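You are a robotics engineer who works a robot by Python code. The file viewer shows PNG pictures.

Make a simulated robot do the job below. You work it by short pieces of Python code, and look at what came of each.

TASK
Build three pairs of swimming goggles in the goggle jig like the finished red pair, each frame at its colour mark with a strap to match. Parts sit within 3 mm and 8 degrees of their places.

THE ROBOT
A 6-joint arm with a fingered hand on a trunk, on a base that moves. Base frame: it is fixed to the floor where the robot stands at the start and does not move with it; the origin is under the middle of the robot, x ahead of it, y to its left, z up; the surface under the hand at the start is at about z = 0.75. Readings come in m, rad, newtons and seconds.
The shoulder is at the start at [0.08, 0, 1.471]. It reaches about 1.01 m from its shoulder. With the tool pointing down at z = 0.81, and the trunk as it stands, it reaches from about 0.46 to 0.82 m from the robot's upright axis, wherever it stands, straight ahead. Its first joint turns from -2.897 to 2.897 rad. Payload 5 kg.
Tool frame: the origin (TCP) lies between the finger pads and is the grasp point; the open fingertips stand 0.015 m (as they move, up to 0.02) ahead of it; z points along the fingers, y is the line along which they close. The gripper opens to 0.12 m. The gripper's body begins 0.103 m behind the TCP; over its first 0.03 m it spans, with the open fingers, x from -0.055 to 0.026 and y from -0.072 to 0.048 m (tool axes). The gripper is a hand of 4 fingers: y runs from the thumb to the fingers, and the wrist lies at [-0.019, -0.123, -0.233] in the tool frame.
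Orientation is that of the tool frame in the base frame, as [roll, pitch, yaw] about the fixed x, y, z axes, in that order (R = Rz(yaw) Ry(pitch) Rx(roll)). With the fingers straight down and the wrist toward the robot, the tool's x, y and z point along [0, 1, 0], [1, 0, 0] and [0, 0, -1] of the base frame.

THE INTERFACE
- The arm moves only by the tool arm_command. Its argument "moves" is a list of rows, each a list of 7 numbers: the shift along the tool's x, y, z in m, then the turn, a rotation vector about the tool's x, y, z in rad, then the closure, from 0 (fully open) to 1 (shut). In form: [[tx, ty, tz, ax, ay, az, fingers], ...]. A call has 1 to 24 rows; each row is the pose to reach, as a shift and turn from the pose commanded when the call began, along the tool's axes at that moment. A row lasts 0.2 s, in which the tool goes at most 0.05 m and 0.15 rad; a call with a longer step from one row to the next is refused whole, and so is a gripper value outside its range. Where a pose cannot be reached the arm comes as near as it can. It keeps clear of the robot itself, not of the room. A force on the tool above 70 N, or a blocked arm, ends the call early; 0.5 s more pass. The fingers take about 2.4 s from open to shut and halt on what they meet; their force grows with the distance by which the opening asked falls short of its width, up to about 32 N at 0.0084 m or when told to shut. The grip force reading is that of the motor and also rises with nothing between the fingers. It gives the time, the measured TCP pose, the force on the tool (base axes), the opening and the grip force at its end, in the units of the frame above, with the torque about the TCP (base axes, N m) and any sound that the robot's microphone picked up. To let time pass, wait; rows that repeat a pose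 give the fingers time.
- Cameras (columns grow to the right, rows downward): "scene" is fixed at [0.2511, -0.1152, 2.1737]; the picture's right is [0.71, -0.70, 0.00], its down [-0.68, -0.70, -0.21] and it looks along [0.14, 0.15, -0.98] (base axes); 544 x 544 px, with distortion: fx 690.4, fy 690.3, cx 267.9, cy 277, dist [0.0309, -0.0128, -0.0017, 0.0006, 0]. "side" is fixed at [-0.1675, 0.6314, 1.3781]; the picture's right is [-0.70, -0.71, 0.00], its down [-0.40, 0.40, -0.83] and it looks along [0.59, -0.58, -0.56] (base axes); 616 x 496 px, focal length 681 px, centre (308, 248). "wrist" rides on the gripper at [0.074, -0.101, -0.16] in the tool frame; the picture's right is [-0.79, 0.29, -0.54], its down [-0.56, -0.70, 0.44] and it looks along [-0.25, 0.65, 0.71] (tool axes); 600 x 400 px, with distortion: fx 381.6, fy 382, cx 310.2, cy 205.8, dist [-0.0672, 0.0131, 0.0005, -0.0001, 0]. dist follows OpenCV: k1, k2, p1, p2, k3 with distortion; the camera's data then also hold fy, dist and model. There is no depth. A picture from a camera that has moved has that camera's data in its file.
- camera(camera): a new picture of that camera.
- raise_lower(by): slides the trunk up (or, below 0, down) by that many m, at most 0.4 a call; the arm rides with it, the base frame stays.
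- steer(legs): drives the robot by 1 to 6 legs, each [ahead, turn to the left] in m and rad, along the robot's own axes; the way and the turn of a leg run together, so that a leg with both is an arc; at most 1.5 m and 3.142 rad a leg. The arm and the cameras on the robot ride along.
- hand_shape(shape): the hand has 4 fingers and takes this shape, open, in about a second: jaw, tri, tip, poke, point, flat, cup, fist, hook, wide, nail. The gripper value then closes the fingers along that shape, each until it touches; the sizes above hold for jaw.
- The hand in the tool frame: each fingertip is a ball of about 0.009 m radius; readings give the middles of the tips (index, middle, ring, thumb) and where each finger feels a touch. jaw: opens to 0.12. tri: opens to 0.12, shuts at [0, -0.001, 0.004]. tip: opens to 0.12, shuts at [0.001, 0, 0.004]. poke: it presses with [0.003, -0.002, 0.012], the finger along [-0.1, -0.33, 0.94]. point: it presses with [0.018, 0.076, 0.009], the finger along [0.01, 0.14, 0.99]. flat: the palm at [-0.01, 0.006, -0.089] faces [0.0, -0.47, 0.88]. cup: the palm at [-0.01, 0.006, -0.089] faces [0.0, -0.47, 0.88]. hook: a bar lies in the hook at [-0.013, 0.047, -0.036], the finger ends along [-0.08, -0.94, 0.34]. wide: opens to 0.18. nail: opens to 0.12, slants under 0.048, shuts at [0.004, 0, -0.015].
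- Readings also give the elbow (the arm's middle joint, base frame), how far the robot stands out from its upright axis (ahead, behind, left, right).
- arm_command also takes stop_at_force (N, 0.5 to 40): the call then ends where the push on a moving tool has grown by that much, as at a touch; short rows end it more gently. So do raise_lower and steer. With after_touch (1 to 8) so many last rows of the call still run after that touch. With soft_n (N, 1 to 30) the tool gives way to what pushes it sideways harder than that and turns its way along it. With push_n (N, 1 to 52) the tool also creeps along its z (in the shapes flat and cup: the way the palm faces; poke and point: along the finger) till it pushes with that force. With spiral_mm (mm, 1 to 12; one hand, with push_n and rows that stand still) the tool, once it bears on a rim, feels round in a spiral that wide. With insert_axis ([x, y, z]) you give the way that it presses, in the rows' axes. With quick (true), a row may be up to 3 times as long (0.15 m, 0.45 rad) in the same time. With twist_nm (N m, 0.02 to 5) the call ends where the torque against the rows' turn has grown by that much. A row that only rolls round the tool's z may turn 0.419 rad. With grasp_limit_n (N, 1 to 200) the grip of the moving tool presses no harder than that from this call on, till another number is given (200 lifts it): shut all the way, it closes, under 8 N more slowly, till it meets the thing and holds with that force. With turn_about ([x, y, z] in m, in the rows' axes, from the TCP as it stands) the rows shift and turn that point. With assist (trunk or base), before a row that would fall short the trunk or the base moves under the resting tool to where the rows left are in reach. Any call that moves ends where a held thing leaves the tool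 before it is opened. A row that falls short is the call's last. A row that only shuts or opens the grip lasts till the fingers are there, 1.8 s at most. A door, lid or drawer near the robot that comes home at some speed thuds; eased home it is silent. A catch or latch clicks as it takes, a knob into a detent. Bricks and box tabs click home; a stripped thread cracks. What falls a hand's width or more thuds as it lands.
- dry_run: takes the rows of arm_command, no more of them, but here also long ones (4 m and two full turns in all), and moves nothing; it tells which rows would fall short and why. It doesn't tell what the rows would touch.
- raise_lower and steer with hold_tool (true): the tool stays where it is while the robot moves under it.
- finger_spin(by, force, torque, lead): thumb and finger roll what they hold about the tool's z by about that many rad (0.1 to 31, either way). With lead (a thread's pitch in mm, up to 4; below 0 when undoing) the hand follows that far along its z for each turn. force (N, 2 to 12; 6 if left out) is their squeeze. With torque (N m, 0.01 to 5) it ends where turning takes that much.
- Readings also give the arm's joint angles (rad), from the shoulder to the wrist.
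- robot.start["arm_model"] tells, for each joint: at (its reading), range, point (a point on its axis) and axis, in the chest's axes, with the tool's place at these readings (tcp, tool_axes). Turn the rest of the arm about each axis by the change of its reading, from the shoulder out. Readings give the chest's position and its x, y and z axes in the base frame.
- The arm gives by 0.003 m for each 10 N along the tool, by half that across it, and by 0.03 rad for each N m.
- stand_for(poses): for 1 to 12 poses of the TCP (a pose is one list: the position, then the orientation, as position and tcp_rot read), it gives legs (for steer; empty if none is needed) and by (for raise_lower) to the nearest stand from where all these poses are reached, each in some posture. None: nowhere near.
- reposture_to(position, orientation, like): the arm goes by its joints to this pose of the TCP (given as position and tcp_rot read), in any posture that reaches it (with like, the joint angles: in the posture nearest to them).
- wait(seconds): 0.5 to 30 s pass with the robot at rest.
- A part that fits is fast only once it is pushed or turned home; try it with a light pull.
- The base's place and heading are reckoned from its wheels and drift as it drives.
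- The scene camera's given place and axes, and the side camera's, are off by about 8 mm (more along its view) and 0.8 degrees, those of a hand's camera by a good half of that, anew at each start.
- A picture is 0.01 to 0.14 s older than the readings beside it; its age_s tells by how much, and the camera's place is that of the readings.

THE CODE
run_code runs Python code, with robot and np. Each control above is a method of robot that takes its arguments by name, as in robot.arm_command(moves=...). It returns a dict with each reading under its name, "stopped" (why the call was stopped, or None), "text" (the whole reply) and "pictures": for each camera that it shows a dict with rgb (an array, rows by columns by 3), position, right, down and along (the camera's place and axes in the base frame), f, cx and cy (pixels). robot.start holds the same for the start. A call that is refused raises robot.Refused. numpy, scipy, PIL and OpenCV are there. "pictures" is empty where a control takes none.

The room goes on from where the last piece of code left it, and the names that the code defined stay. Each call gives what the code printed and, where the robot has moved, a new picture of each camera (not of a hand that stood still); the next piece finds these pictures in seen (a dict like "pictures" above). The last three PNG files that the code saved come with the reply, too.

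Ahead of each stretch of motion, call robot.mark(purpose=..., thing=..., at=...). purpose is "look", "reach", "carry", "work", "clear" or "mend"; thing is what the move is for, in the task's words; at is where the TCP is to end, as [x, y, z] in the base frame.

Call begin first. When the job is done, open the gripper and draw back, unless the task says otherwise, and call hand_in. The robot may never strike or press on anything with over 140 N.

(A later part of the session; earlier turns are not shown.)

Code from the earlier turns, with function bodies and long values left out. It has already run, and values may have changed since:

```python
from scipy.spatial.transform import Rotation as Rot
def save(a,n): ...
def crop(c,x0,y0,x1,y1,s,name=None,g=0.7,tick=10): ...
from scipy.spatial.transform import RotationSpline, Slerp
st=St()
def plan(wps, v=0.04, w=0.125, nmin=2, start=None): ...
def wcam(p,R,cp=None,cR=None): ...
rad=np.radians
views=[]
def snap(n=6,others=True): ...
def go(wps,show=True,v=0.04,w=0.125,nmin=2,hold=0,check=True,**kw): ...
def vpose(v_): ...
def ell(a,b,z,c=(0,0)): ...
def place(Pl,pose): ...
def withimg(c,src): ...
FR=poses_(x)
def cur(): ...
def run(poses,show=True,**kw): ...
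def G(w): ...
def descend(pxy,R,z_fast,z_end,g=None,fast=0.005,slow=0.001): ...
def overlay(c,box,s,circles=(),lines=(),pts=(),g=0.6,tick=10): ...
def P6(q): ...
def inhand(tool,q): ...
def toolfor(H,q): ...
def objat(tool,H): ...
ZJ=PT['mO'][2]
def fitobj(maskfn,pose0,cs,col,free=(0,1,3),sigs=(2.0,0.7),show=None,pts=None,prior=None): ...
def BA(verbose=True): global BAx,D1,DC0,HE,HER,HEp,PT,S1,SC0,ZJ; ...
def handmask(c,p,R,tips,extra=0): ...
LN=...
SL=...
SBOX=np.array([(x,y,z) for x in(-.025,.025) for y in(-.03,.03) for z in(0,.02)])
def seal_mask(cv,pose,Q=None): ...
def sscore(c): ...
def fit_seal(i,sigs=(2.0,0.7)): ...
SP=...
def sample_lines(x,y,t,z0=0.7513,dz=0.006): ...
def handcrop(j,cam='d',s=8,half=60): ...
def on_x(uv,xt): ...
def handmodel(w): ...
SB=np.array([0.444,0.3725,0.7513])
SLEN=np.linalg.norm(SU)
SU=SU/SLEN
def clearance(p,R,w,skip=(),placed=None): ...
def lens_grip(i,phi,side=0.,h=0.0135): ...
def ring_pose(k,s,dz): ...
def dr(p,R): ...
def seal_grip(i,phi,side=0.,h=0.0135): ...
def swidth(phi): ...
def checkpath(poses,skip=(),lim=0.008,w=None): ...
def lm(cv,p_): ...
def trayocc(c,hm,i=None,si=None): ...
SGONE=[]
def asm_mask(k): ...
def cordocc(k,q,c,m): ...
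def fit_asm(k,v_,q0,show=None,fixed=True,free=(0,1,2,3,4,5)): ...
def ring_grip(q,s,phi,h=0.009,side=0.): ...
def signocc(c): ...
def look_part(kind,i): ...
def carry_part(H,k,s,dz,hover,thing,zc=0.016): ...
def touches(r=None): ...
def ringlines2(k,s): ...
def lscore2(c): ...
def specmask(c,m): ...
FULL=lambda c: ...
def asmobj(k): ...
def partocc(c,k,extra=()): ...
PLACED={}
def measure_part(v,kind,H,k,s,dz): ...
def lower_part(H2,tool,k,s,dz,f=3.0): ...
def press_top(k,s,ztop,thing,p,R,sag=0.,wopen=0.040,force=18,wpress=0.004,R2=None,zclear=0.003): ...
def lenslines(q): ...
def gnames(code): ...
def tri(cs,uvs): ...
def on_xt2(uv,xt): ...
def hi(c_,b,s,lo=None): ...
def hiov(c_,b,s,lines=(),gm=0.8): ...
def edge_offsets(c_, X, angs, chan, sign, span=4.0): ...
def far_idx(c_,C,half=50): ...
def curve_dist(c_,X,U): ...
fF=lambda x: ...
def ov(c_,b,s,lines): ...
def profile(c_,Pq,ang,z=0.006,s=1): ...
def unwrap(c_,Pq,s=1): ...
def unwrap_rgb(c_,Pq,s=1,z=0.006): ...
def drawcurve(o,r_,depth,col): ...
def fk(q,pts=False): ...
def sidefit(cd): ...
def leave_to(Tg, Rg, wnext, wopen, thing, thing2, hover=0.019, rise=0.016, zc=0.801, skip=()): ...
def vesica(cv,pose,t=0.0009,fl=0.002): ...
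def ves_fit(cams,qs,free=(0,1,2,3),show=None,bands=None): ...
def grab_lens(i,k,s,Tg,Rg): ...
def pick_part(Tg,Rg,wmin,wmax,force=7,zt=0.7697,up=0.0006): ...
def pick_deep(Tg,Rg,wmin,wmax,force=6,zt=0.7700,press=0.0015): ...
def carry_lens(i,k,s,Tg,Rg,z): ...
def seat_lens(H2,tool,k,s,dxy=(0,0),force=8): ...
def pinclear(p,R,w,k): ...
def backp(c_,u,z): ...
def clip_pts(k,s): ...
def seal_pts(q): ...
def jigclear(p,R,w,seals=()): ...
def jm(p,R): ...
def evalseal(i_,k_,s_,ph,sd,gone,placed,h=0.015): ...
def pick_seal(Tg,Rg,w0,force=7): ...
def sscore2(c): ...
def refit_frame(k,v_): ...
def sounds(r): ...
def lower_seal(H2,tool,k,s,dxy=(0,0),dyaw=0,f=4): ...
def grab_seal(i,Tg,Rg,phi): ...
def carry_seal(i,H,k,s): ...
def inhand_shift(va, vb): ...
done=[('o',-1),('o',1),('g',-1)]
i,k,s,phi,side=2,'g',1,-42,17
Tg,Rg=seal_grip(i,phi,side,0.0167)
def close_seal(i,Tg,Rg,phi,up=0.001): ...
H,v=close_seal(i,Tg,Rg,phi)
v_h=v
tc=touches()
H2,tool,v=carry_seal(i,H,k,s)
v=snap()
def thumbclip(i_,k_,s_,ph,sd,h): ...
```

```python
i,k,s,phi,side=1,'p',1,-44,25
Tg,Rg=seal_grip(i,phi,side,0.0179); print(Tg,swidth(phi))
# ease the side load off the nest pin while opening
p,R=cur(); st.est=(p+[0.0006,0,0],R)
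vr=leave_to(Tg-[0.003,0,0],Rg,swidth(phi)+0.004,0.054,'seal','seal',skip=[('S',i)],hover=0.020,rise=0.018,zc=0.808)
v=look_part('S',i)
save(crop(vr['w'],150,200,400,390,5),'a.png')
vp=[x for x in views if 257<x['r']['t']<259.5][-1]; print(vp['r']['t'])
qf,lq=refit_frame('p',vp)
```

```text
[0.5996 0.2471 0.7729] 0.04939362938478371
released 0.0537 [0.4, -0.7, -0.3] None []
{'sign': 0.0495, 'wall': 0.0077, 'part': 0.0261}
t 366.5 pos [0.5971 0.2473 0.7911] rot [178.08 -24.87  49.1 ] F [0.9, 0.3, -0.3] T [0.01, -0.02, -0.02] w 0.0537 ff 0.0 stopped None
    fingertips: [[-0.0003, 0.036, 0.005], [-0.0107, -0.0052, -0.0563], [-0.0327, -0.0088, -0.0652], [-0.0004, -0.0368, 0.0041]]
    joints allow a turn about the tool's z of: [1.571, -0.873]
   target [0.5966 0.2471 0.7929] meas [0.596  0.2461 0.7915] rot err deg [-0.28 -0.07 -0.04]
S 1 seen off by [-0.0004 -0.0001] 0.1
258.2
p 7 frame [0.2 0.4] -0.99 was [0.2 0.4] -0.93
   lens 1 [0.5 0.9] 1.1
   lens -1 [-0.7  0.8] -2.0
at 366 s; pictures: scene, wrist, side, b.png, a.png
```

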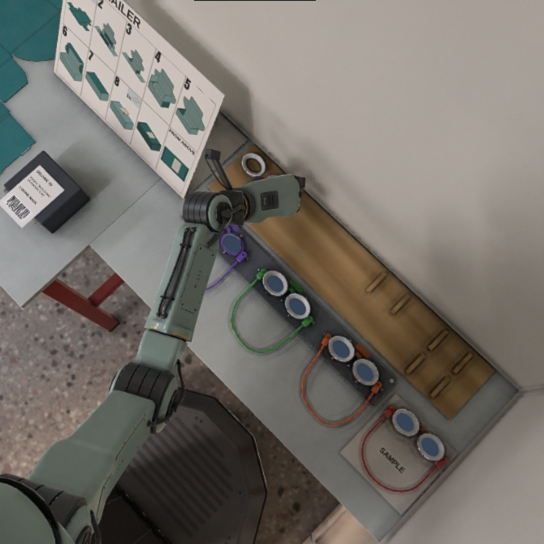

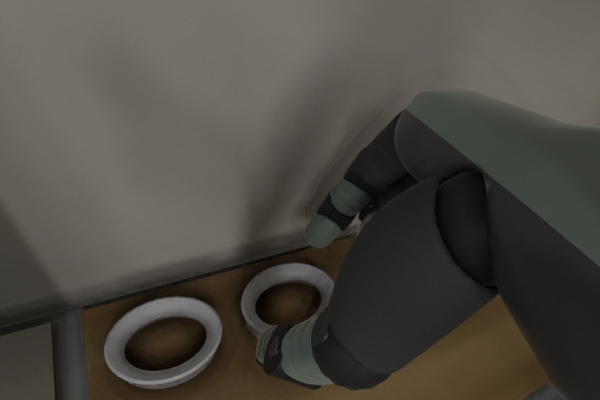

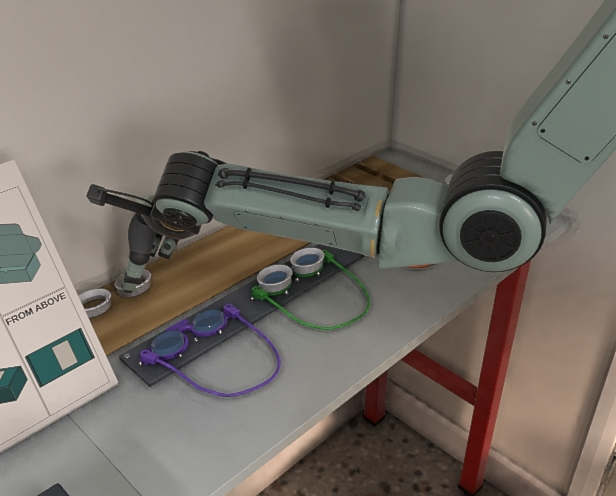

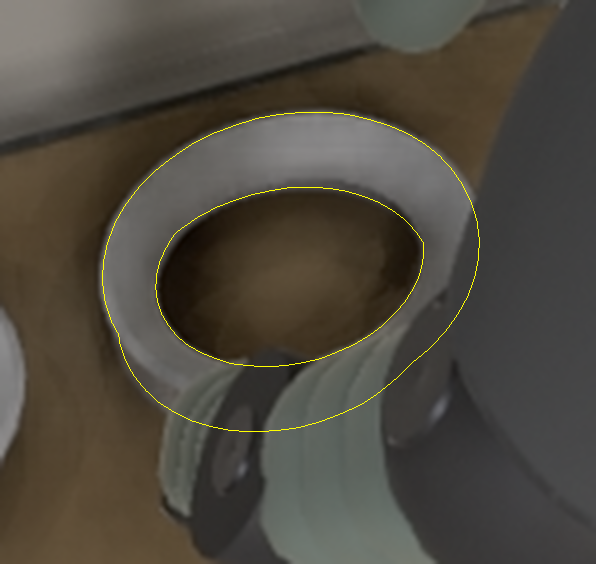

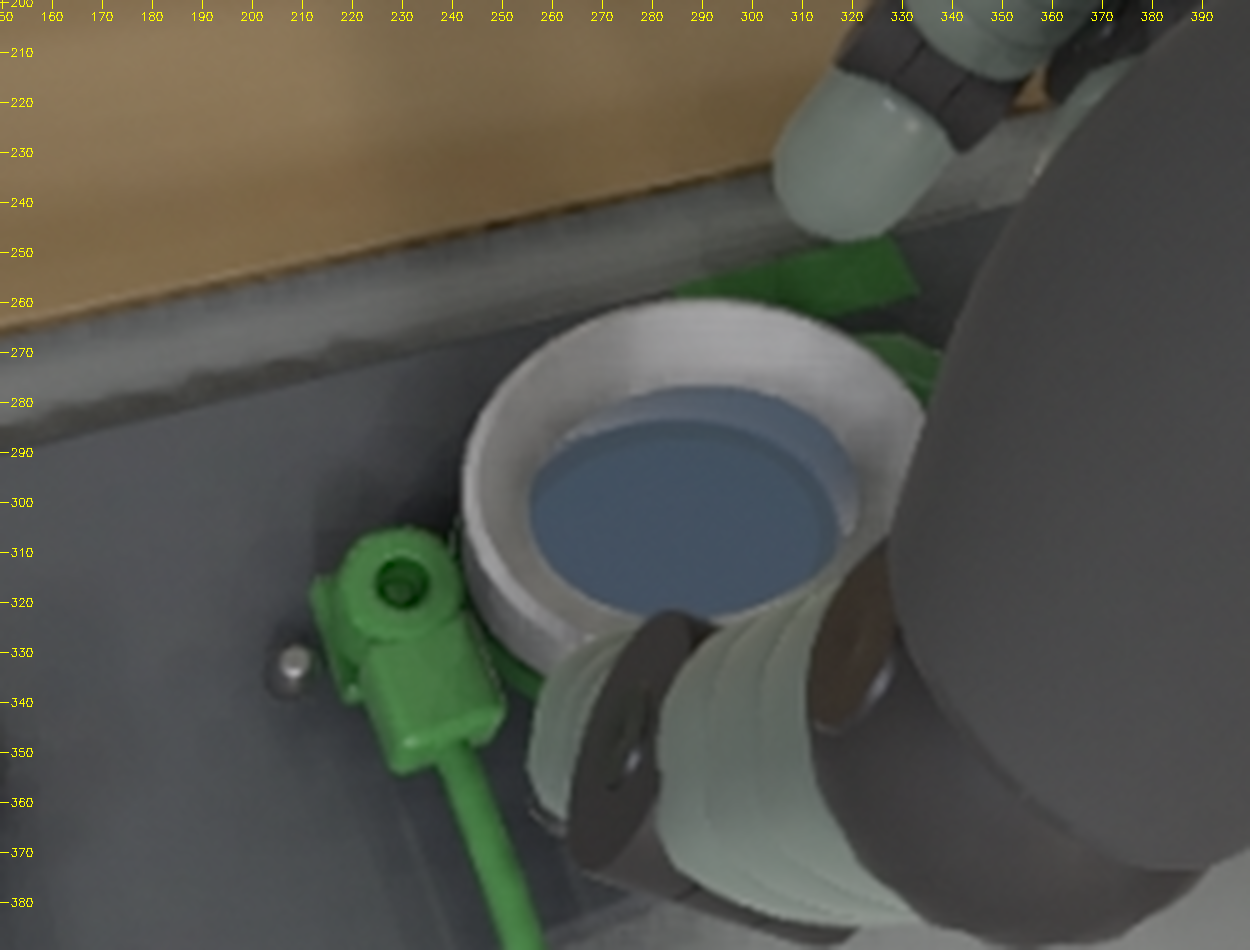

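```python
FR['p']=np.array([qf[0],qf[1],ZJ,qf[3]])
for s_ in lq: PLACED[('p',s_)]=('L',lq[s_])
def take_seal(i,Tg,Rg,phi):
    r=run(descend(Tg,Rg,Tg[2]+0.012,Tg[2],fast=0.005,slow=0.003),stop_at_force=2.0,show=False)
    z=st.m[0][2]; print('down at',st.m[0],r['stopped'],r['contact_force'],touches(r) if 'touch:' in r['text'] else '')
    if r['stopped']:
        if abs(z-Tg[2])>0.002 or abs(r['contact_force'][0])>2: raise RuntimeError('met something')
        p0=np.r_[Tg[:2],z-0.0002]; T2=p0+[0,0,0.0008]; st.est=(p0,Rg); poses=[(T2,Rg,st.g)]
    else: T2=Tg.copy(); st.est=(T2.copy(),Rg); poses=[]
    r=run(poses+[(T2,Rg,1.0)]*4,grasp_limit_n=7); st.est=(T2.copy(),Rg)
    tips=np.array(r['fingertips']); w=tips[0,1]-tips[3,1]-0.018; print('tip gap %.4f of %.4f'%(w,swidth(phi)))
    assert swidth(phi)-0.012<w<swidth(phi)+0.003 and r['finger_force']>3
    v=snap(); p,R=vpose(v); c=withimg(wcam(p,R,HEp,HER),v['w']); hm=handmask(None,None,None,v['tips'])
    qq=fitobj(lambda cv,p_:seal_mask(cv,p_),np.r_[SL[i][:2],0.7525,SL[i][3]],[(c,np.maximum(signocc(c),trayocc(c,hm,None,i)))],sscore,pts=SBOX,show='a.png',prior=[.003,.003,.003,.1,1,1])
    print('seal now',((qq[:2]-np.array(SL[i][:2]))*1000).round(1),np.degrees(qq[3]-SL[i][3]).round(1))
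    H=inhand((p,R),qq); print(H[0]); return H,v
H,v=take_seal(i,Tg,Rg,phi); v_h=v
```

```text
down at [0.5999 0.2484 0.7729] None [0.1, -1.3, 0.7] 
t 369.7 pos [0.6007 0.2485 0.7725] rot [178.71 -24.92  48.93] F [0.8, 0.1, 1.1] T [-0.05, 0.0, 0.01] w 0.0403 ff 7.0 stopped None
    mean force: [0.3, -0.07, 0.35]
    fingertips: [[-0.0004, 0.0298, 0.0049], [-0.0105, -0.0043, -0.0657], [-0.0326, -0.0079, -0.0739], [0.0005, -0.0308, 0.0042]]
    touch: [[-0.0009, 0.0226, 0.0041], -, -, [0.0011, -0.0228, 0.0039]]
    joints allow a turn about the tool's z of: [1.222, -0.698]
   target [0.5996 0.2471 0.7729] meas [0.5998 0.2483 0.773 ] rot err deg [ 0.14  0.24 -0.02]
tip gap 0.0426 of 0.0494
seal now [ 0.4 -0.8] -2.2
[-0.0076  0.0003  0.0193]
at 370 s; pictures: scene, wrist, side, a.png
```

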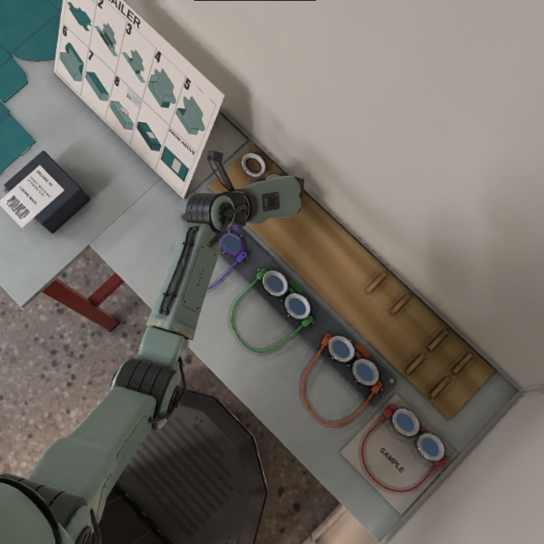

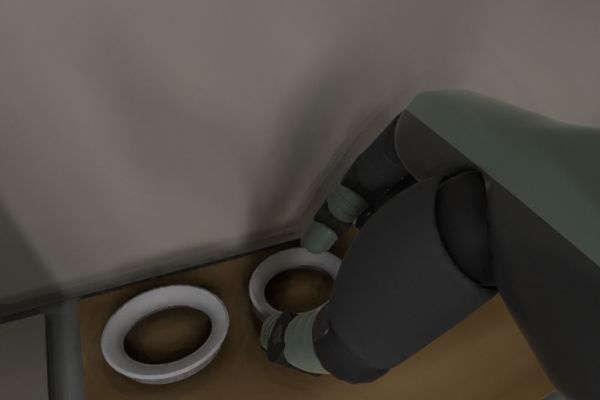

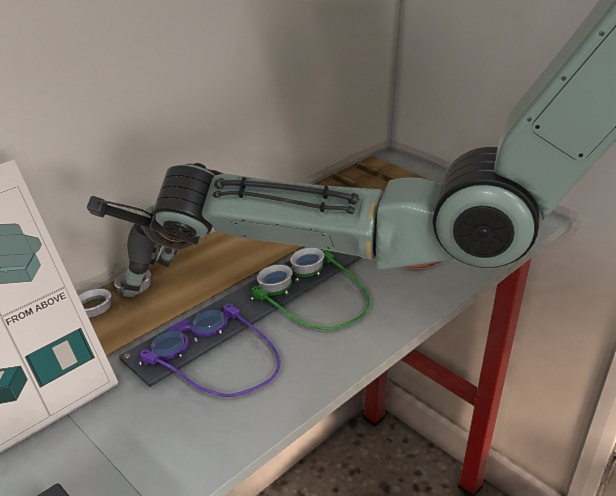

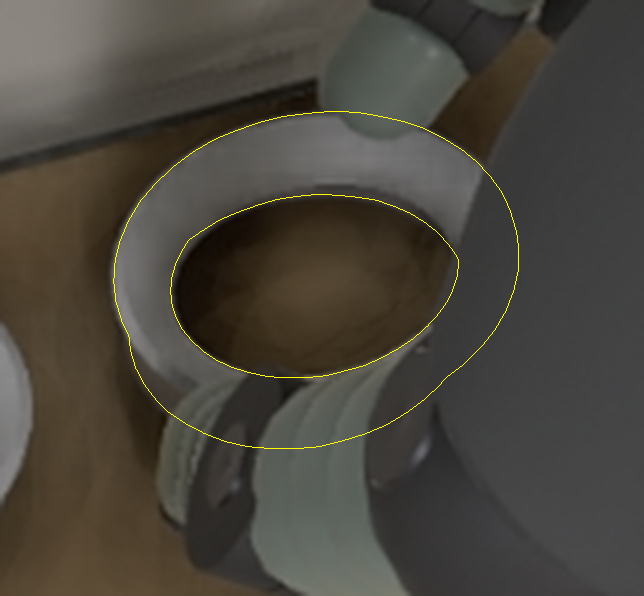

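```python
H2,tool,v=carry_seal(i,H,k,s)
save(inhand_shift(v_h,v),'a.png')
print('by the tray measure, off target',((objat(tool,H)[:3]-ring_pose(k,s,0.006)[:3])*1000).round(1),np.degrees(objat(tool,H)[3]-FR[k][3]).round(1))
```

```text
{'sign': 0.0459, 'wall': 0.0112, 'part': 1}
t 372.0 pos [0.4465 0.2928 0.797 ] rot [178.65 -24.98  46.98] F [-0.2, -0.4, -0.3] T [0.01, -0.02, -0.01] w 0.0403 ff 6.8 stopped None
    fingertips: [[-0.0015, 0.0281, 0.005], [-0.0116, -0.003, -0.071], [-0.0328, -0.0046, -0.0779], [0.0005, -0.0308, 0.0042]]
    touch: [[-0.0008, 0.023, 0.0034], -, -, [0.0019, -0.0231, 0.0047]]
    joints allow a turn about the tool's z of: [1.571, -1.047]
   target [0.4461 0.2908 0.7954] meas [0.4461 0.2921 0.7964] rot err deg [-0.06  0.08 -0.01]
locate d [ 0.0011 -0.0001  0.0002  0.     -0.0003 -0.0004] tool [0.4471 0.2914 0.7961] pt res [[-0.3, -0.4], [0.2, -0.2]]
['pL', 'scrL']
moved in hand [0.0008 0.0014] 4.4 | off target [0.0017 0.002  0.0132] 4.4
by the tray measure, off target [ 0.9  0.6 13.2] -0.0
at 372 s; pictures: scene, wrist, side, c.png, b.png, a.png
```

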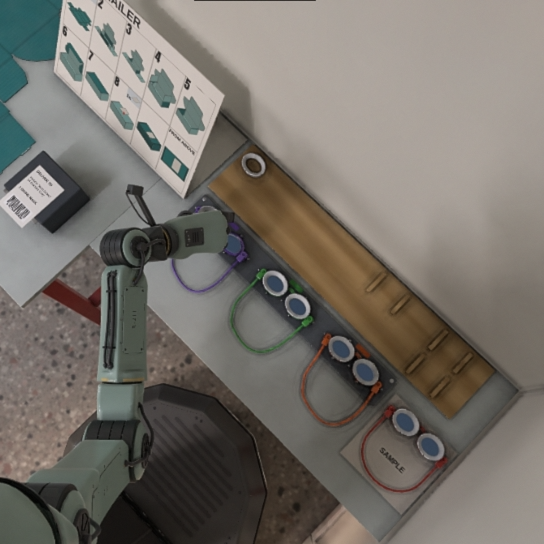

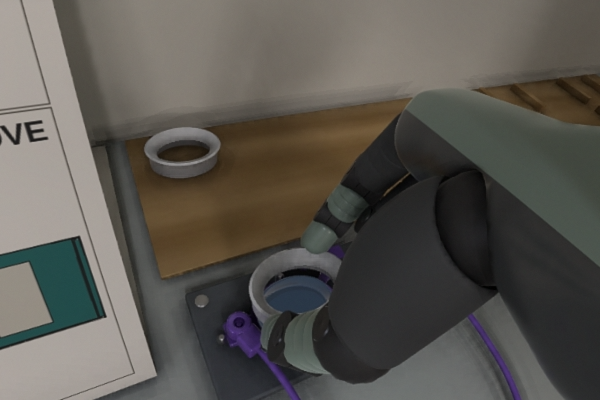

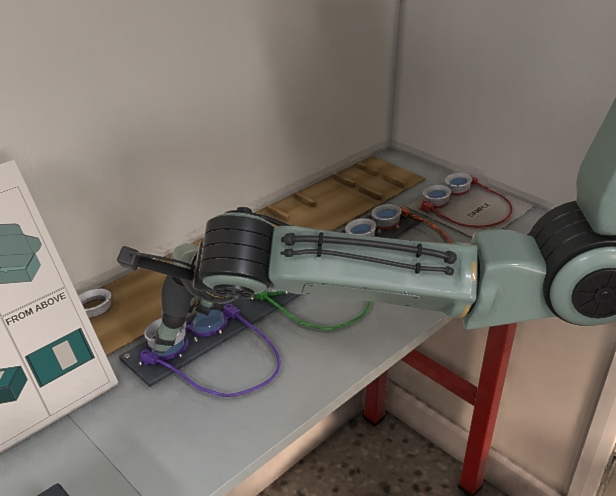

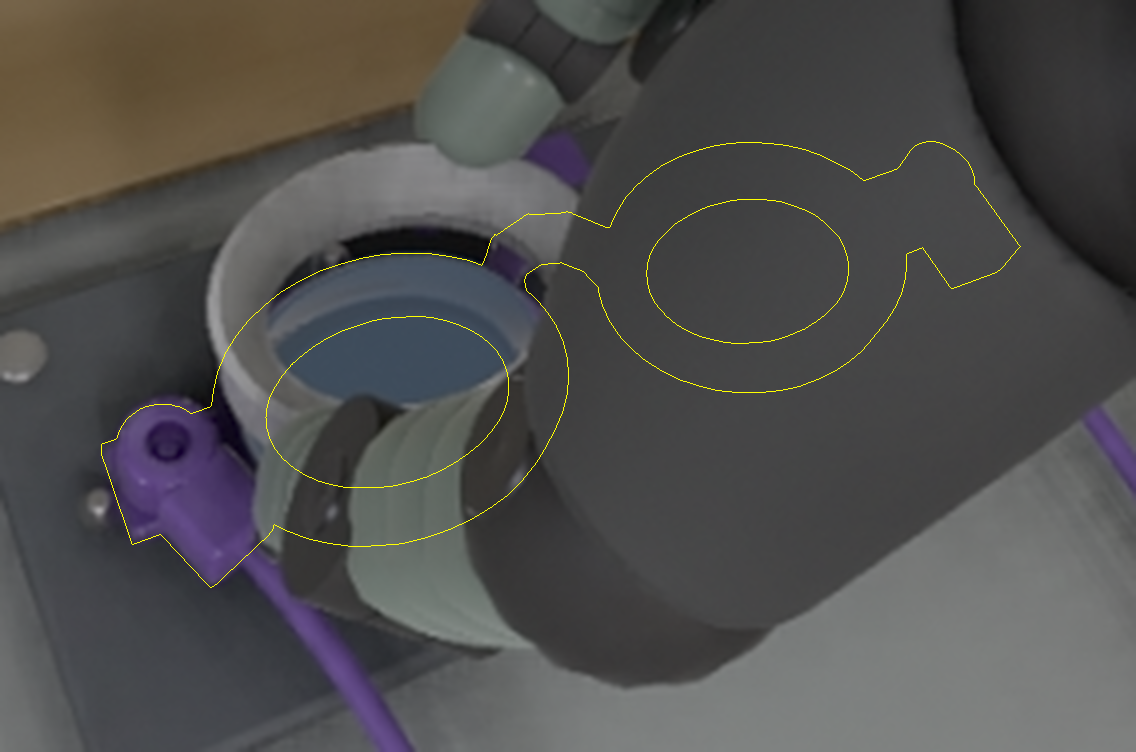

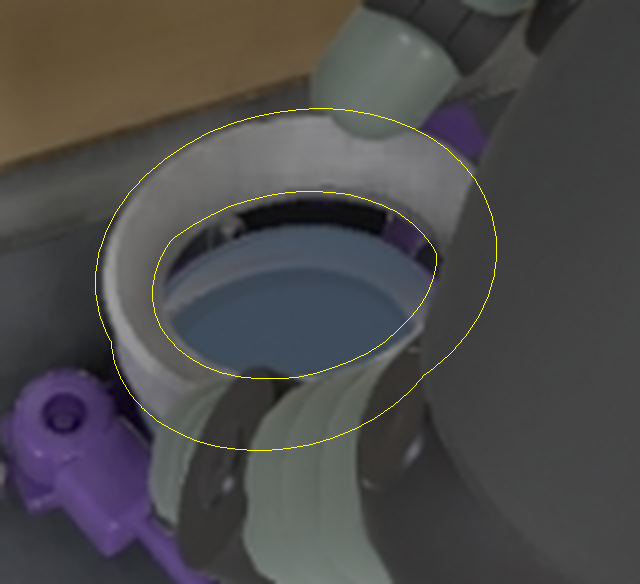

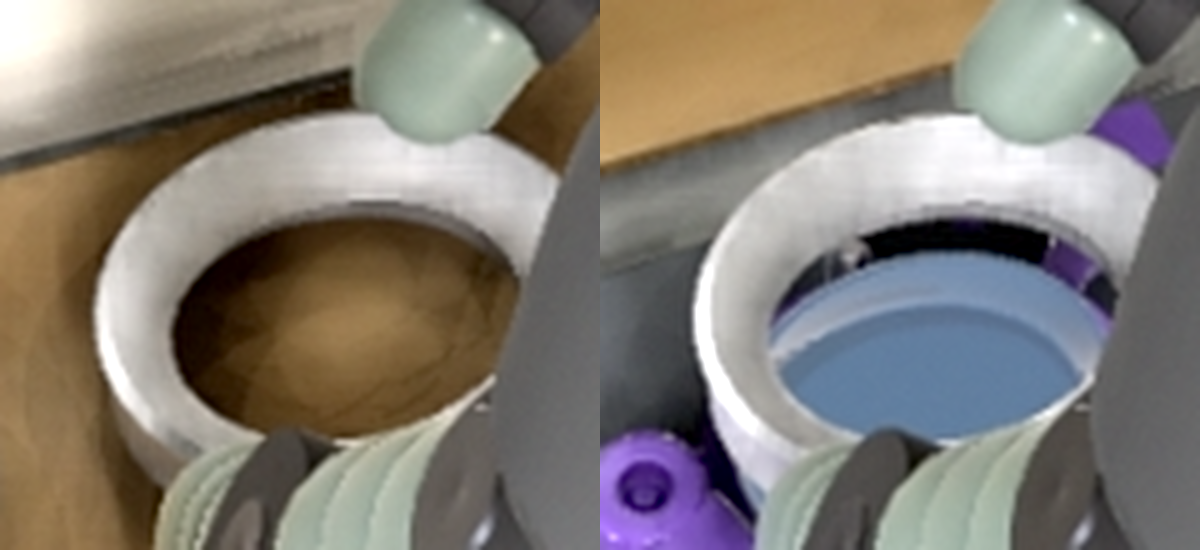

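```python
gap,Tp=lower_seal(H,tool,k,s,(0.0004,0.0002),1.0,f=5)
v=snap(); save(hiov(v['w'],(190,210,360,380),7),'a.png')
```

```text
resistance 0.0003 above seat False [-1.6, -0.8, 3.1] [0.04, -0.03, 0.01] 0.0403 z 0.7832298345756495 ['heard: snap'] [[-0.0016  0.0235  0.0041]
 [ 0.0023 -0.0231  0.0044]]
at 374 s; pictures: scene, wrist, side, a.png
```

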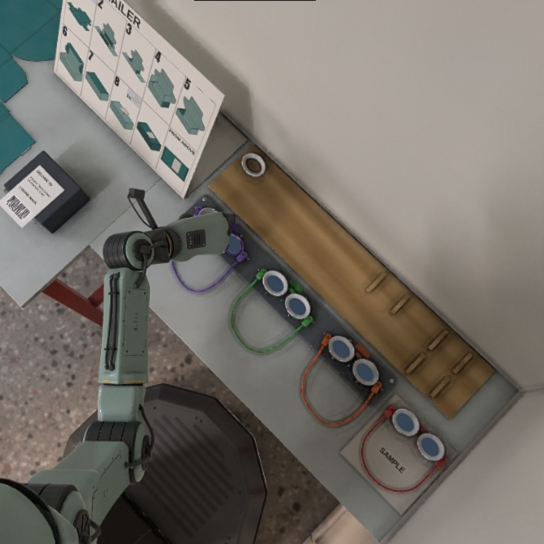

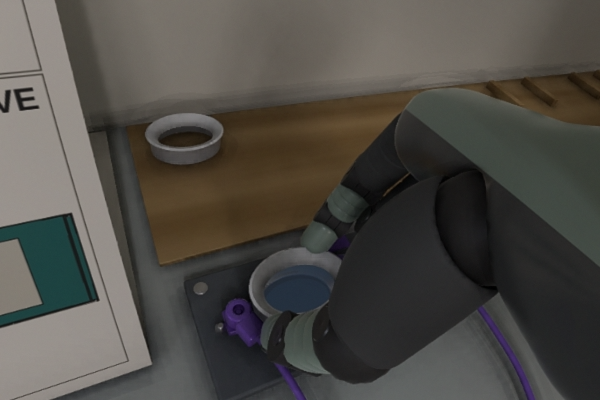

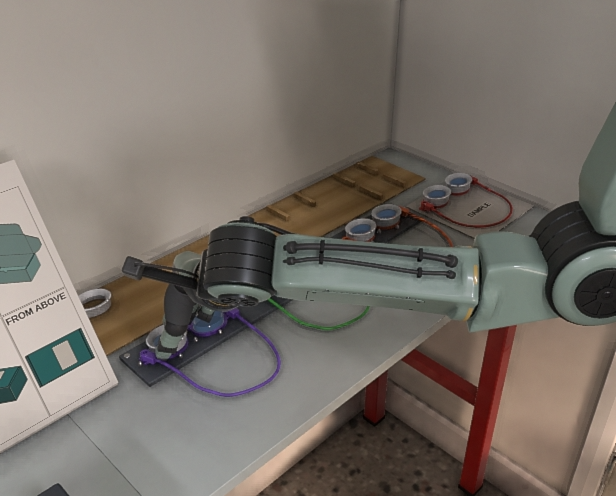

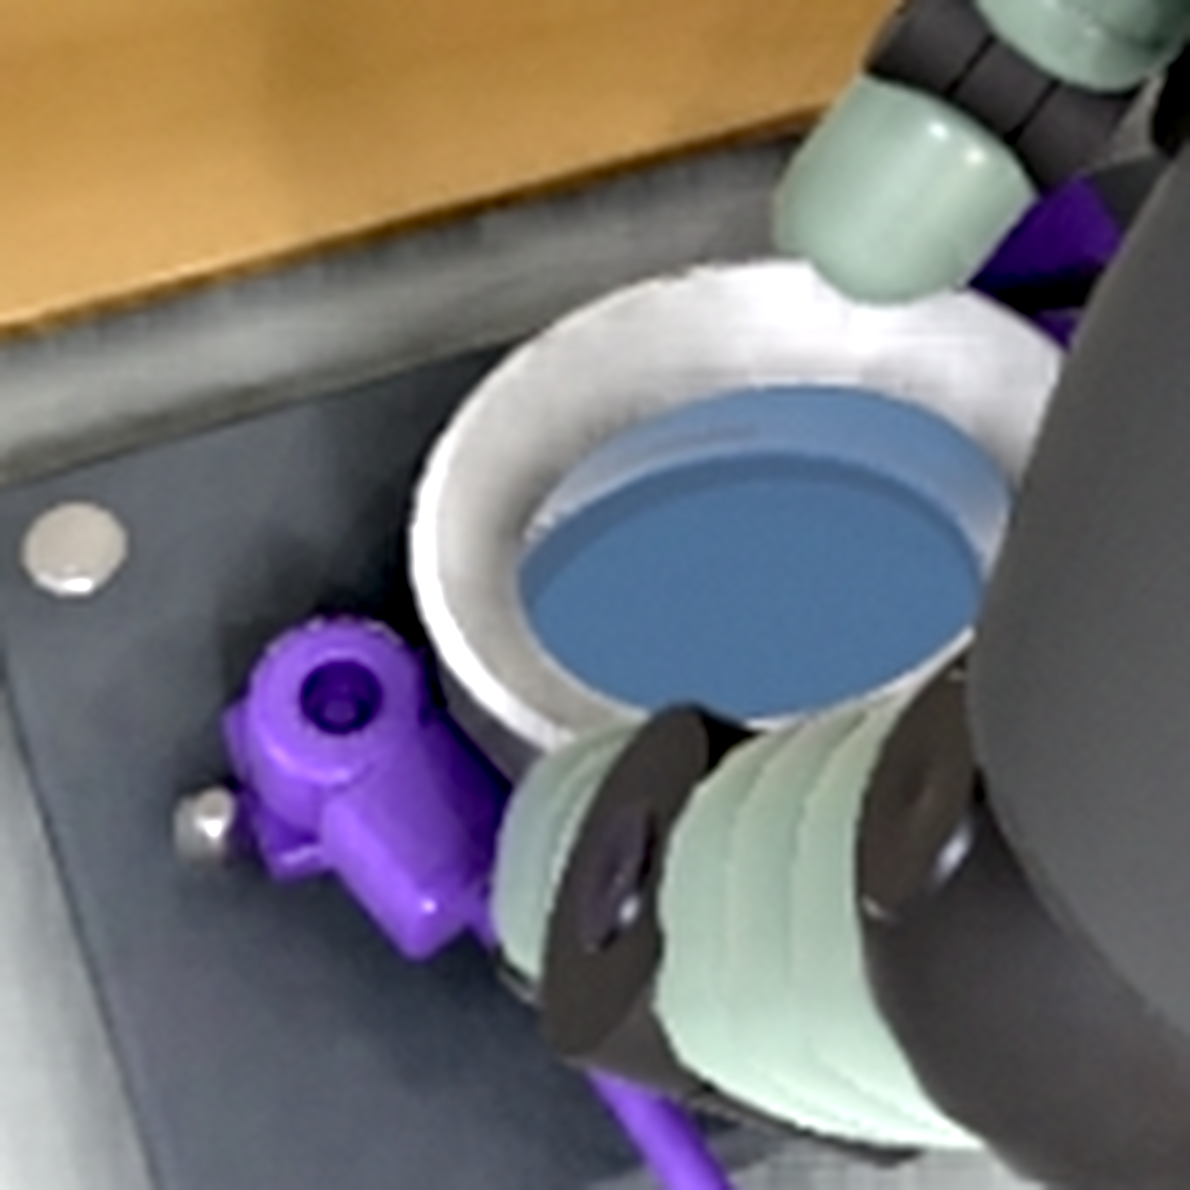

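```python
PLACED[(k,s)]=('S',np.r_[ring_pose(k,s,0.006),0,0]); done.append(('p',1))
i,k,s,phi,side=0,'p',-1,-37,30
print(evalseal(i,k,s,phi,side,SGONE,done,h=0.018))
Tg,Rg=seal_grip(i,phi,side,0.018); print(Tg,swidth(phi))
p,R=cur(); sl=Slerp([0,1],Rot.from_matrix([R,Rg])); ps=p+[0,0,0.02]; Th=Tg+[-0.003,0,0.02]
test=plan([(np.r_[0.8*ps[:2]+0.2*Th[:2],0.806],sl(0.2).as_matrix(),G(0.053)),(np.r_[0.15*ps[:2]+0.85*Th[:2],0.800],sl(0.9).as_matrix(),G(0.053)),(Th,Rg,G(0.053))],0.03,start=(ps,R,G(0.053)))
print([clearance(a,b,0.053,[('L',j) for j in range(6)]+[('S',j) for j in range(6)])[0]['sign'] for a,b,_ in test])
# sign model against the present picture
c=withimg(wcam(*vpose(v),HEp,HER),v['w'])
save(overlay(c,(0,0,300,400),2.5,lines=[np.array([SB+u*SU+[0,0.0,0] for u in np.linspace(0,0.13,14)])]),'a.png'); print(SB,SU,SLEN)
```

```text
{'wall': 0.005, 'sign': 0.0242, 'part': 1.0, 'clip': np.float64(0.0158), 'seal': np.float64(0.0173), 'jm': np.float64(0.84)}
[0.5992 0.3159 0.7728] 0.04811172512189061
[0.0525, 0.0398, 0.0333, 0.0326, 0.0349, 0.0365, 0.0367]
[0.444  0.3725 0.7513] [0.4967 0.     0.8679] 0.30198743351338314
at 374 s; pictures: a.png
```

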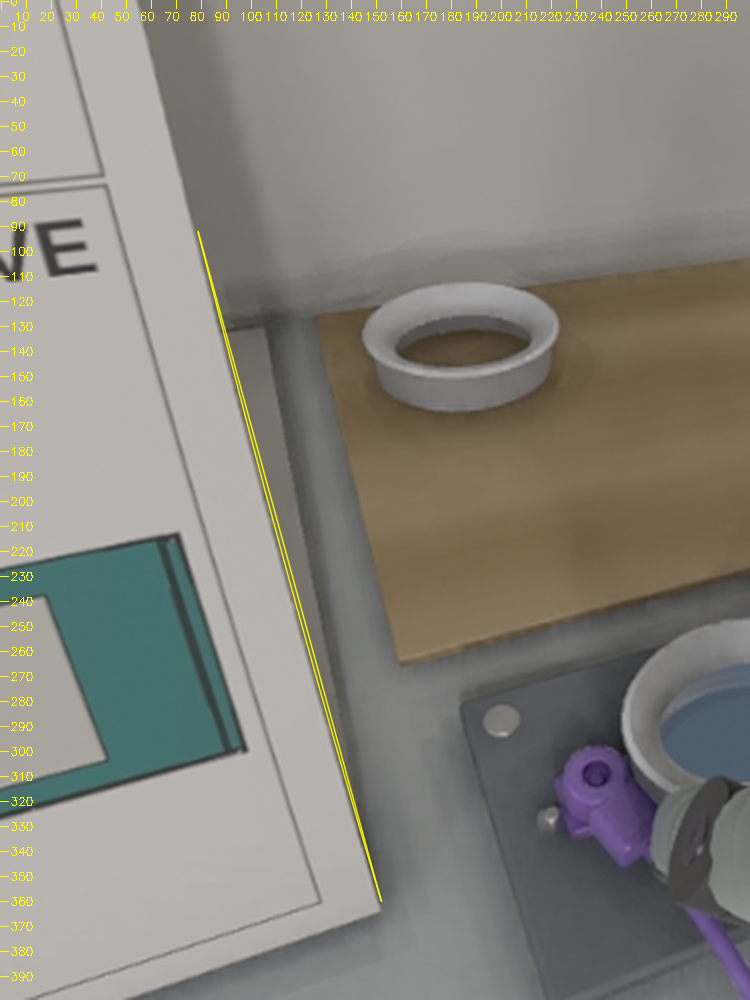

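```python
vr=leave_to(Tg-[0.003,0,0],Rg,swidth(phi)+0.0045,0.053,'seal','seal',skip=[('S',i)],hover=0.020,rise=0.018,zc=0.806)
v=look_part('S',i)
save(crop(vr['w'],150,200,400,390,5),'a.png')
```

```text
released 0.0509 [0.5, -0.1, -0.4] None []
{'sign': 0.0323, 'wall': 0.0082, 'part': 1}
t 377.4 pos [0.5959 0.3188 0.7931] rot [178.82 -29.91  50.02] F [-0.3, -0.7, -1.3] T [0.01, -0.01, -0.01] w 0.052 ff 0.0 stopped None
    fingertips: [[0.0008, 0.0342, 0.0041], [-0.0114, -0.0054, -0.055], [-0.0324, -0.0084, -0.0663], [-0.0005, -0.0369, 0.0045]]
    joints allow a turn about the tool's z of: [1.396, -0.698]
   target [0.5962 0.3159 0.7928] meas [0.5954 0.3171 0.7931] rot err deg [ 0.12  0.33 -0.06]
S 0 seen off by [ 0.0003 -0.0005] 0.8
at 377 s; pictures: scene, wrist, side, b.png, a.png
```

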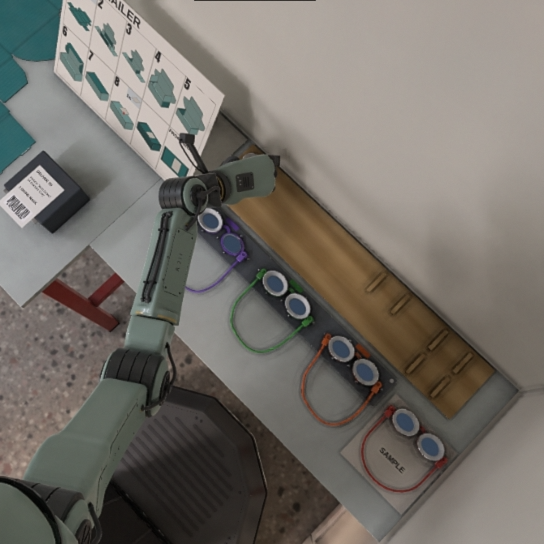

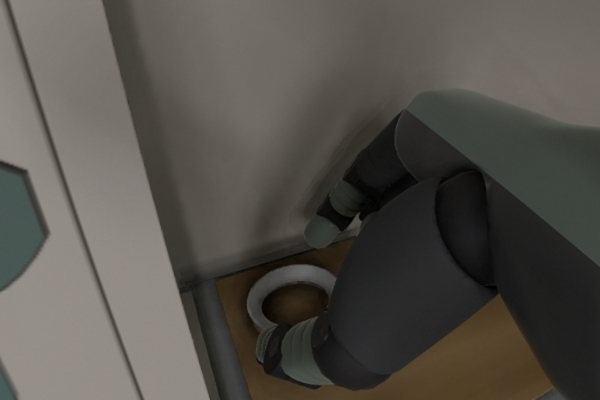

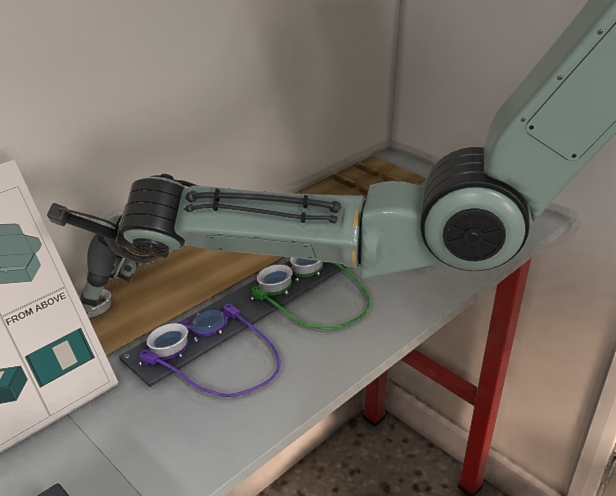

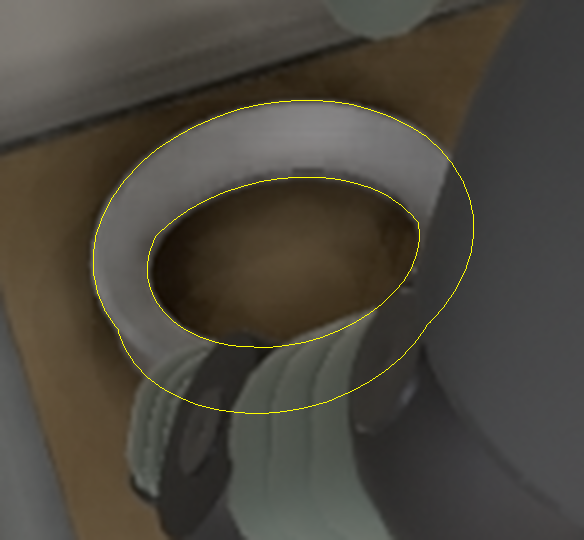

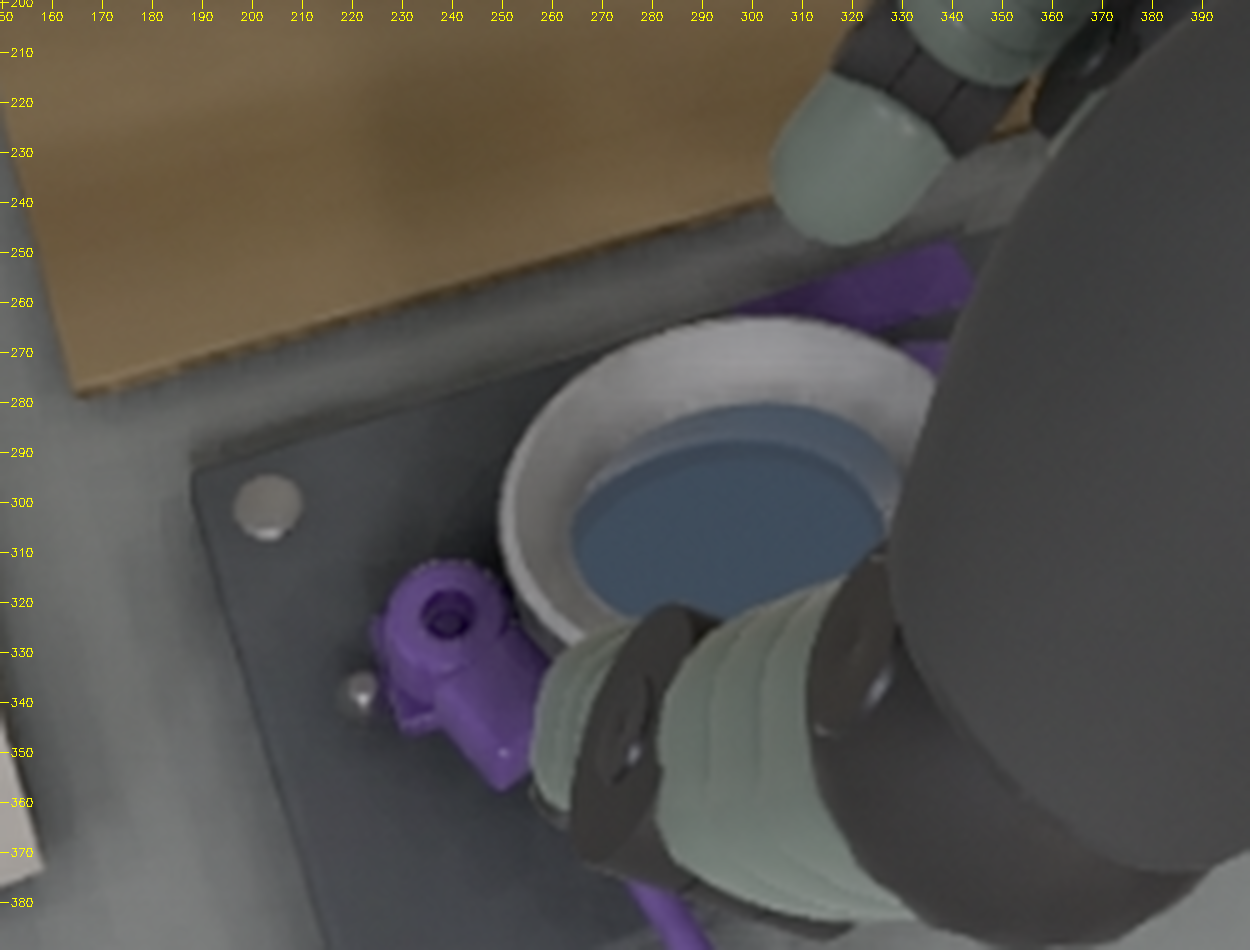

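```python
H,v=take_seal(i,Tg,Rg,phi); v_h=v
tc=touches(); assert tc[:,2].mean()<0.007
Tp,Rp=toolfor(H,ring_pose(k,s,0.006)); p,R=cur(); sl=Slerp([0,1],Rot.from_matrix([R,Rp])); Th=Tp+[0,0,0.0125]
wps=[(p+[-0.004,-0.004,0.014],sl(0.02).as_matrix(),1),(np.array([0.535,0.252,Th[2]+0.011]),sl(0.55).as_matrix(),1),(np.r_[Th[:2]+[0.014,0.0005],Th[2]+0.005],sl(0.97).as_matrix(),1),(Th,Rp,1)]
pl=plan(wps,0.027); E=seal_pts(ring_pose('p',1,0.006))
print(checkpath(pl,[('L',j) for j in LN]+[('S',j) for j in SL],w=0.042))
cl=[]
for a,b in zip([(p,R,1)]+pl,pl):
    for f in (0.33,0.66,1):
        pp=a[0]+(b[0]-a[0])*f; held=place(np.r_[ell(SP['a0'],SP['b0'],0),ell(SP['a'],SP['b'],.015)],P6(objat((pp,b[1]),H)))
        j=jigclear(pp,b[1],0.042,[('p',1)]); cl.append((j['seal'],j['clip'],np.linalg.norm(held[:,None]-E[None],axis=2).min()))
print(np.array(cl).min(0)); assert np.array(cl).min()>0.008
SGONE.append(i)
robot.mark(purpose='carry',thing='seal',at=list(Tp))
r=go(wps,v=0.027); assert not r['stopped']
v=snap(); H2,tool=measure_part(v,'S',H,k,s,0.006)
save(inhand_shift(v_h,v),'a.png')
print('by the tray measure, off target',((objat(tool,H)[:3]-ring_pose(k,s,0.006)[:3])*1000).round(1),np.degrees(objat(tool,H)[3]-FR[k][3]).round(1))
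```

```text
down at [0.5995 0.3168 0.772 ] None [1.0, -0.3, -0.5] 
t 380.8 pos [0.6005 0.3171 0.7728] rot [178.13 -29.85  50.31] F [-0.1, -0.3, -0.2] T [0.0, -0.02, -0.03] w 0.0395 ff 7.0 stopped None
    mean force: [0.0, -0.27, -0.04]
    fingertips: [[0.0006, 0.0271, 0.0058], [-0.0111, -0.0038, -0.0686], [-0.0329, -0.0064, -0.076], [-0.0001, -0.0314, 0.0045]]
    touch: [[0.0005, 0.021, 0.0038], -, -, [0.0008, -0.0244, 0.0036]]
    joints allow a turn about the tool's z of: [1.222, -0.698]
   target [0.5992 0.3159 0.7728] meas [0.5995 0.3168 0.7721] rot err deg [-0.2  -0.04 -0.08]
tip gap 0.0405 of 0.0481
seal now [-0.7 -0.5] 0.3
[-0.0087 -0.001   0.0175]
{'sign': 0.0328, 'wall': 0.0111, 'part': 1}
[0.016  0.0225 0.0127]
t 383.0 pos [0.4488 0.2259 0.7947] rot [177.9  -30.14  51.97] F [0.1, 0.0, -0.3] T [0.04, -0.02, -0.02] w 0.0395 ff 6.8 stopped None
    fingertips: [[0.0006, 0.0271, 0.0058], [-0.0109, -0.0023, -0.0696], [-0.0335, -0.0048, -0.0784], [-0.0001, -0.0314, 0.0045]]
    touch: [[0.0005, 0.0212, 0.004], -, -, [0.0008, -0.0247, 0.0038]]
    joints allow a turn about the tool's z of: [1.92, -0.698]
   target [0.446  0.2241 0.7943] meas [0.4475 0.225  0.7942] rot err deg [ 0.03 -0.3   0.02]
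locate d [ 0.0014 -0.0003  0.0001  0.0001 -0.0005 -0.0009] tool [0.4481 0.2242 0.7941] pt res [[0.0, -0.8], [-0.4, 0.4], [-0.6, -0.0]]
['pL', 'pN', 'scrL']
moved in hand [0.0005 0.0003] 2.4 | off target [0.0027 0.0005 0.0123] 2.3
by the tray measure, off target [ 2.2  0.1 12.3] -0.0
at 383 s; pictures: scene, wrist, side, c.png, b.png, a.png
```

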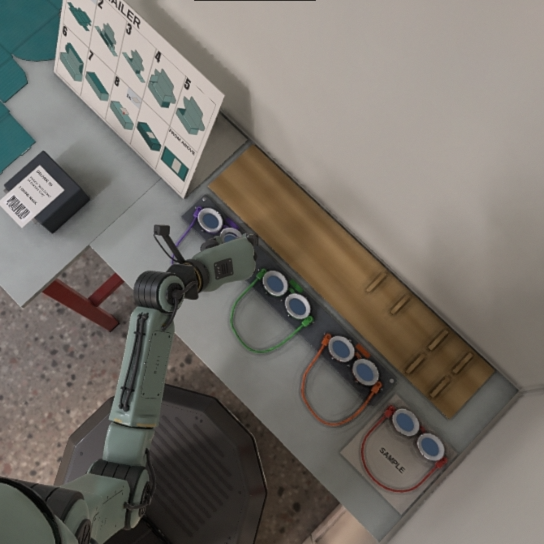

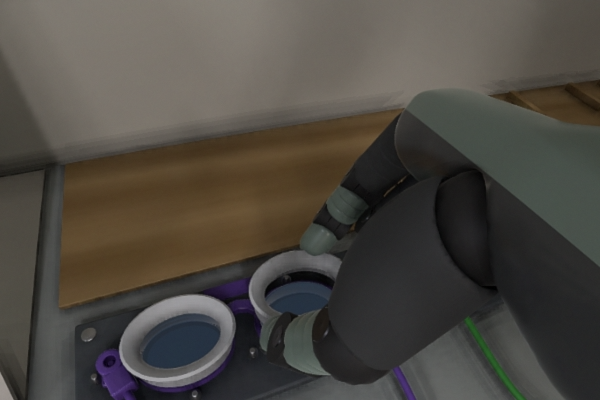

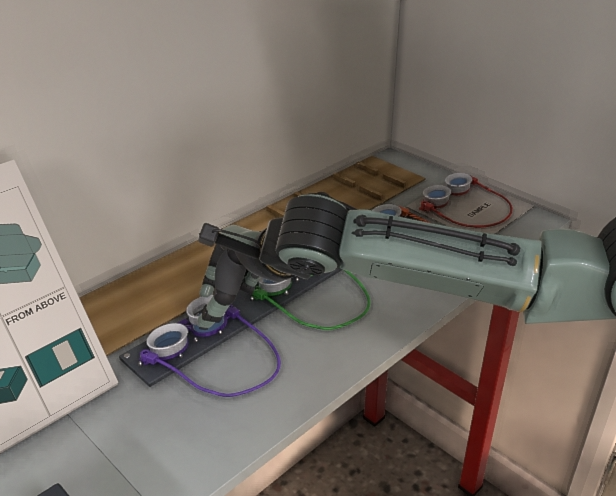

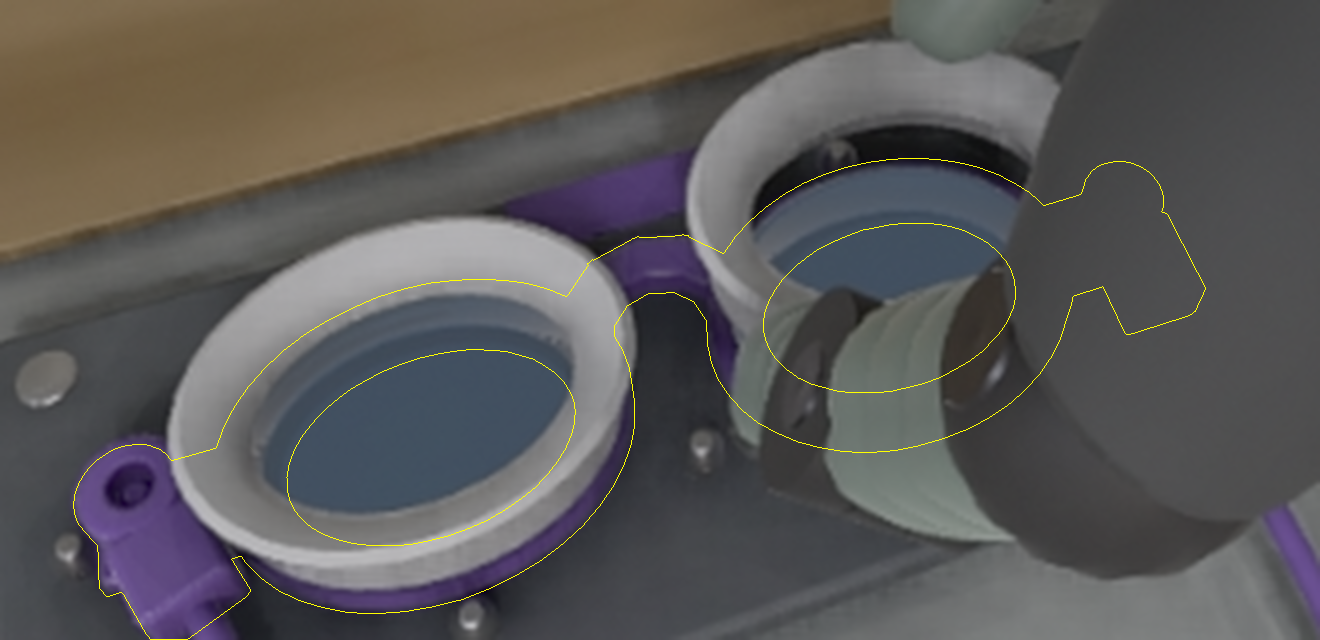

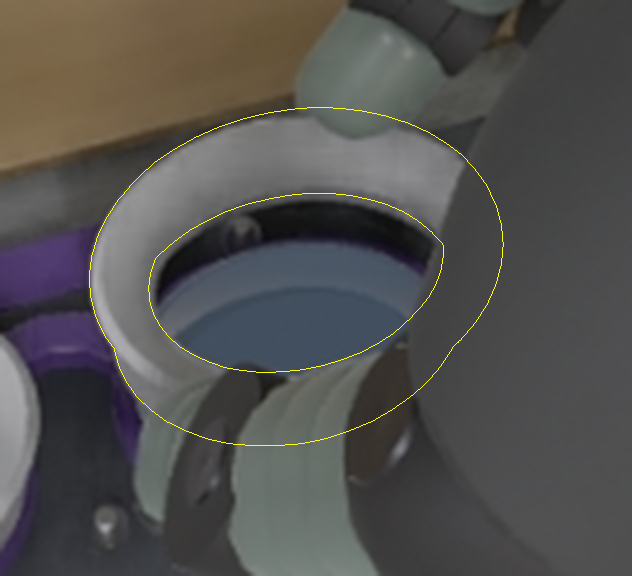

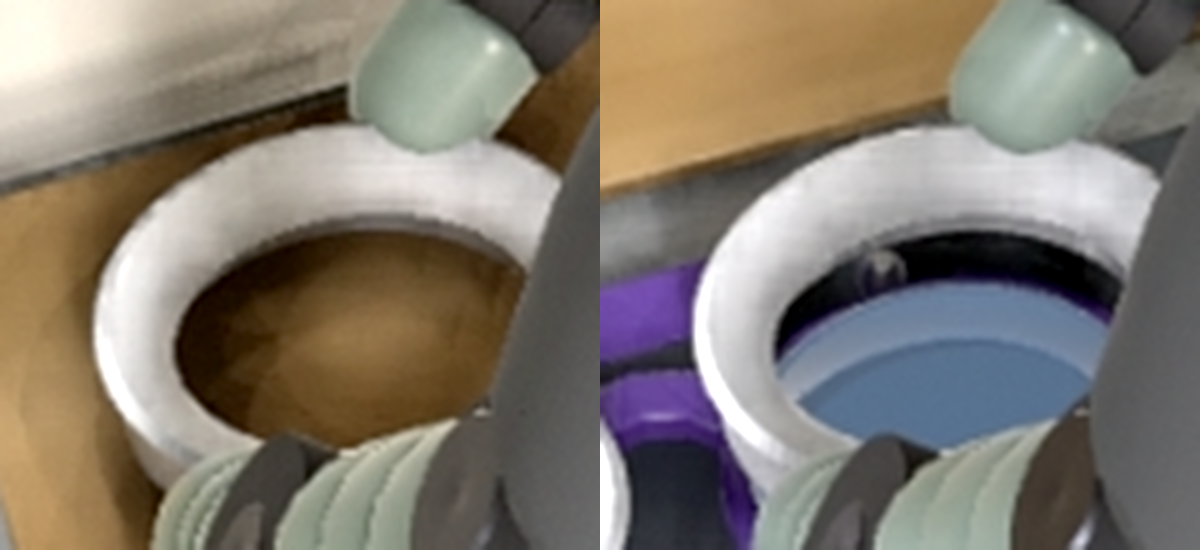

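```python
gap,Tp=lower_seal(H,tool,k,s,(-0.0003,0.0002),-0.7,f=5)
v=snap(); save(hiov(v['w'],(90,220,360,400),4.8),'a.png')
```

```text
resistance 0.0002 above seat False [1.9, 0.8, 3.7] [-0.04, -0.05, -0.03] 0.0404 z 0.7820370767084917 ['heard: snap'] [[ 0.      0.0213  0.0046]
 [ 0.0007 -0.0227  0.004 ]]
at 386 s; pictures: scene, wrist, side, a.png
```

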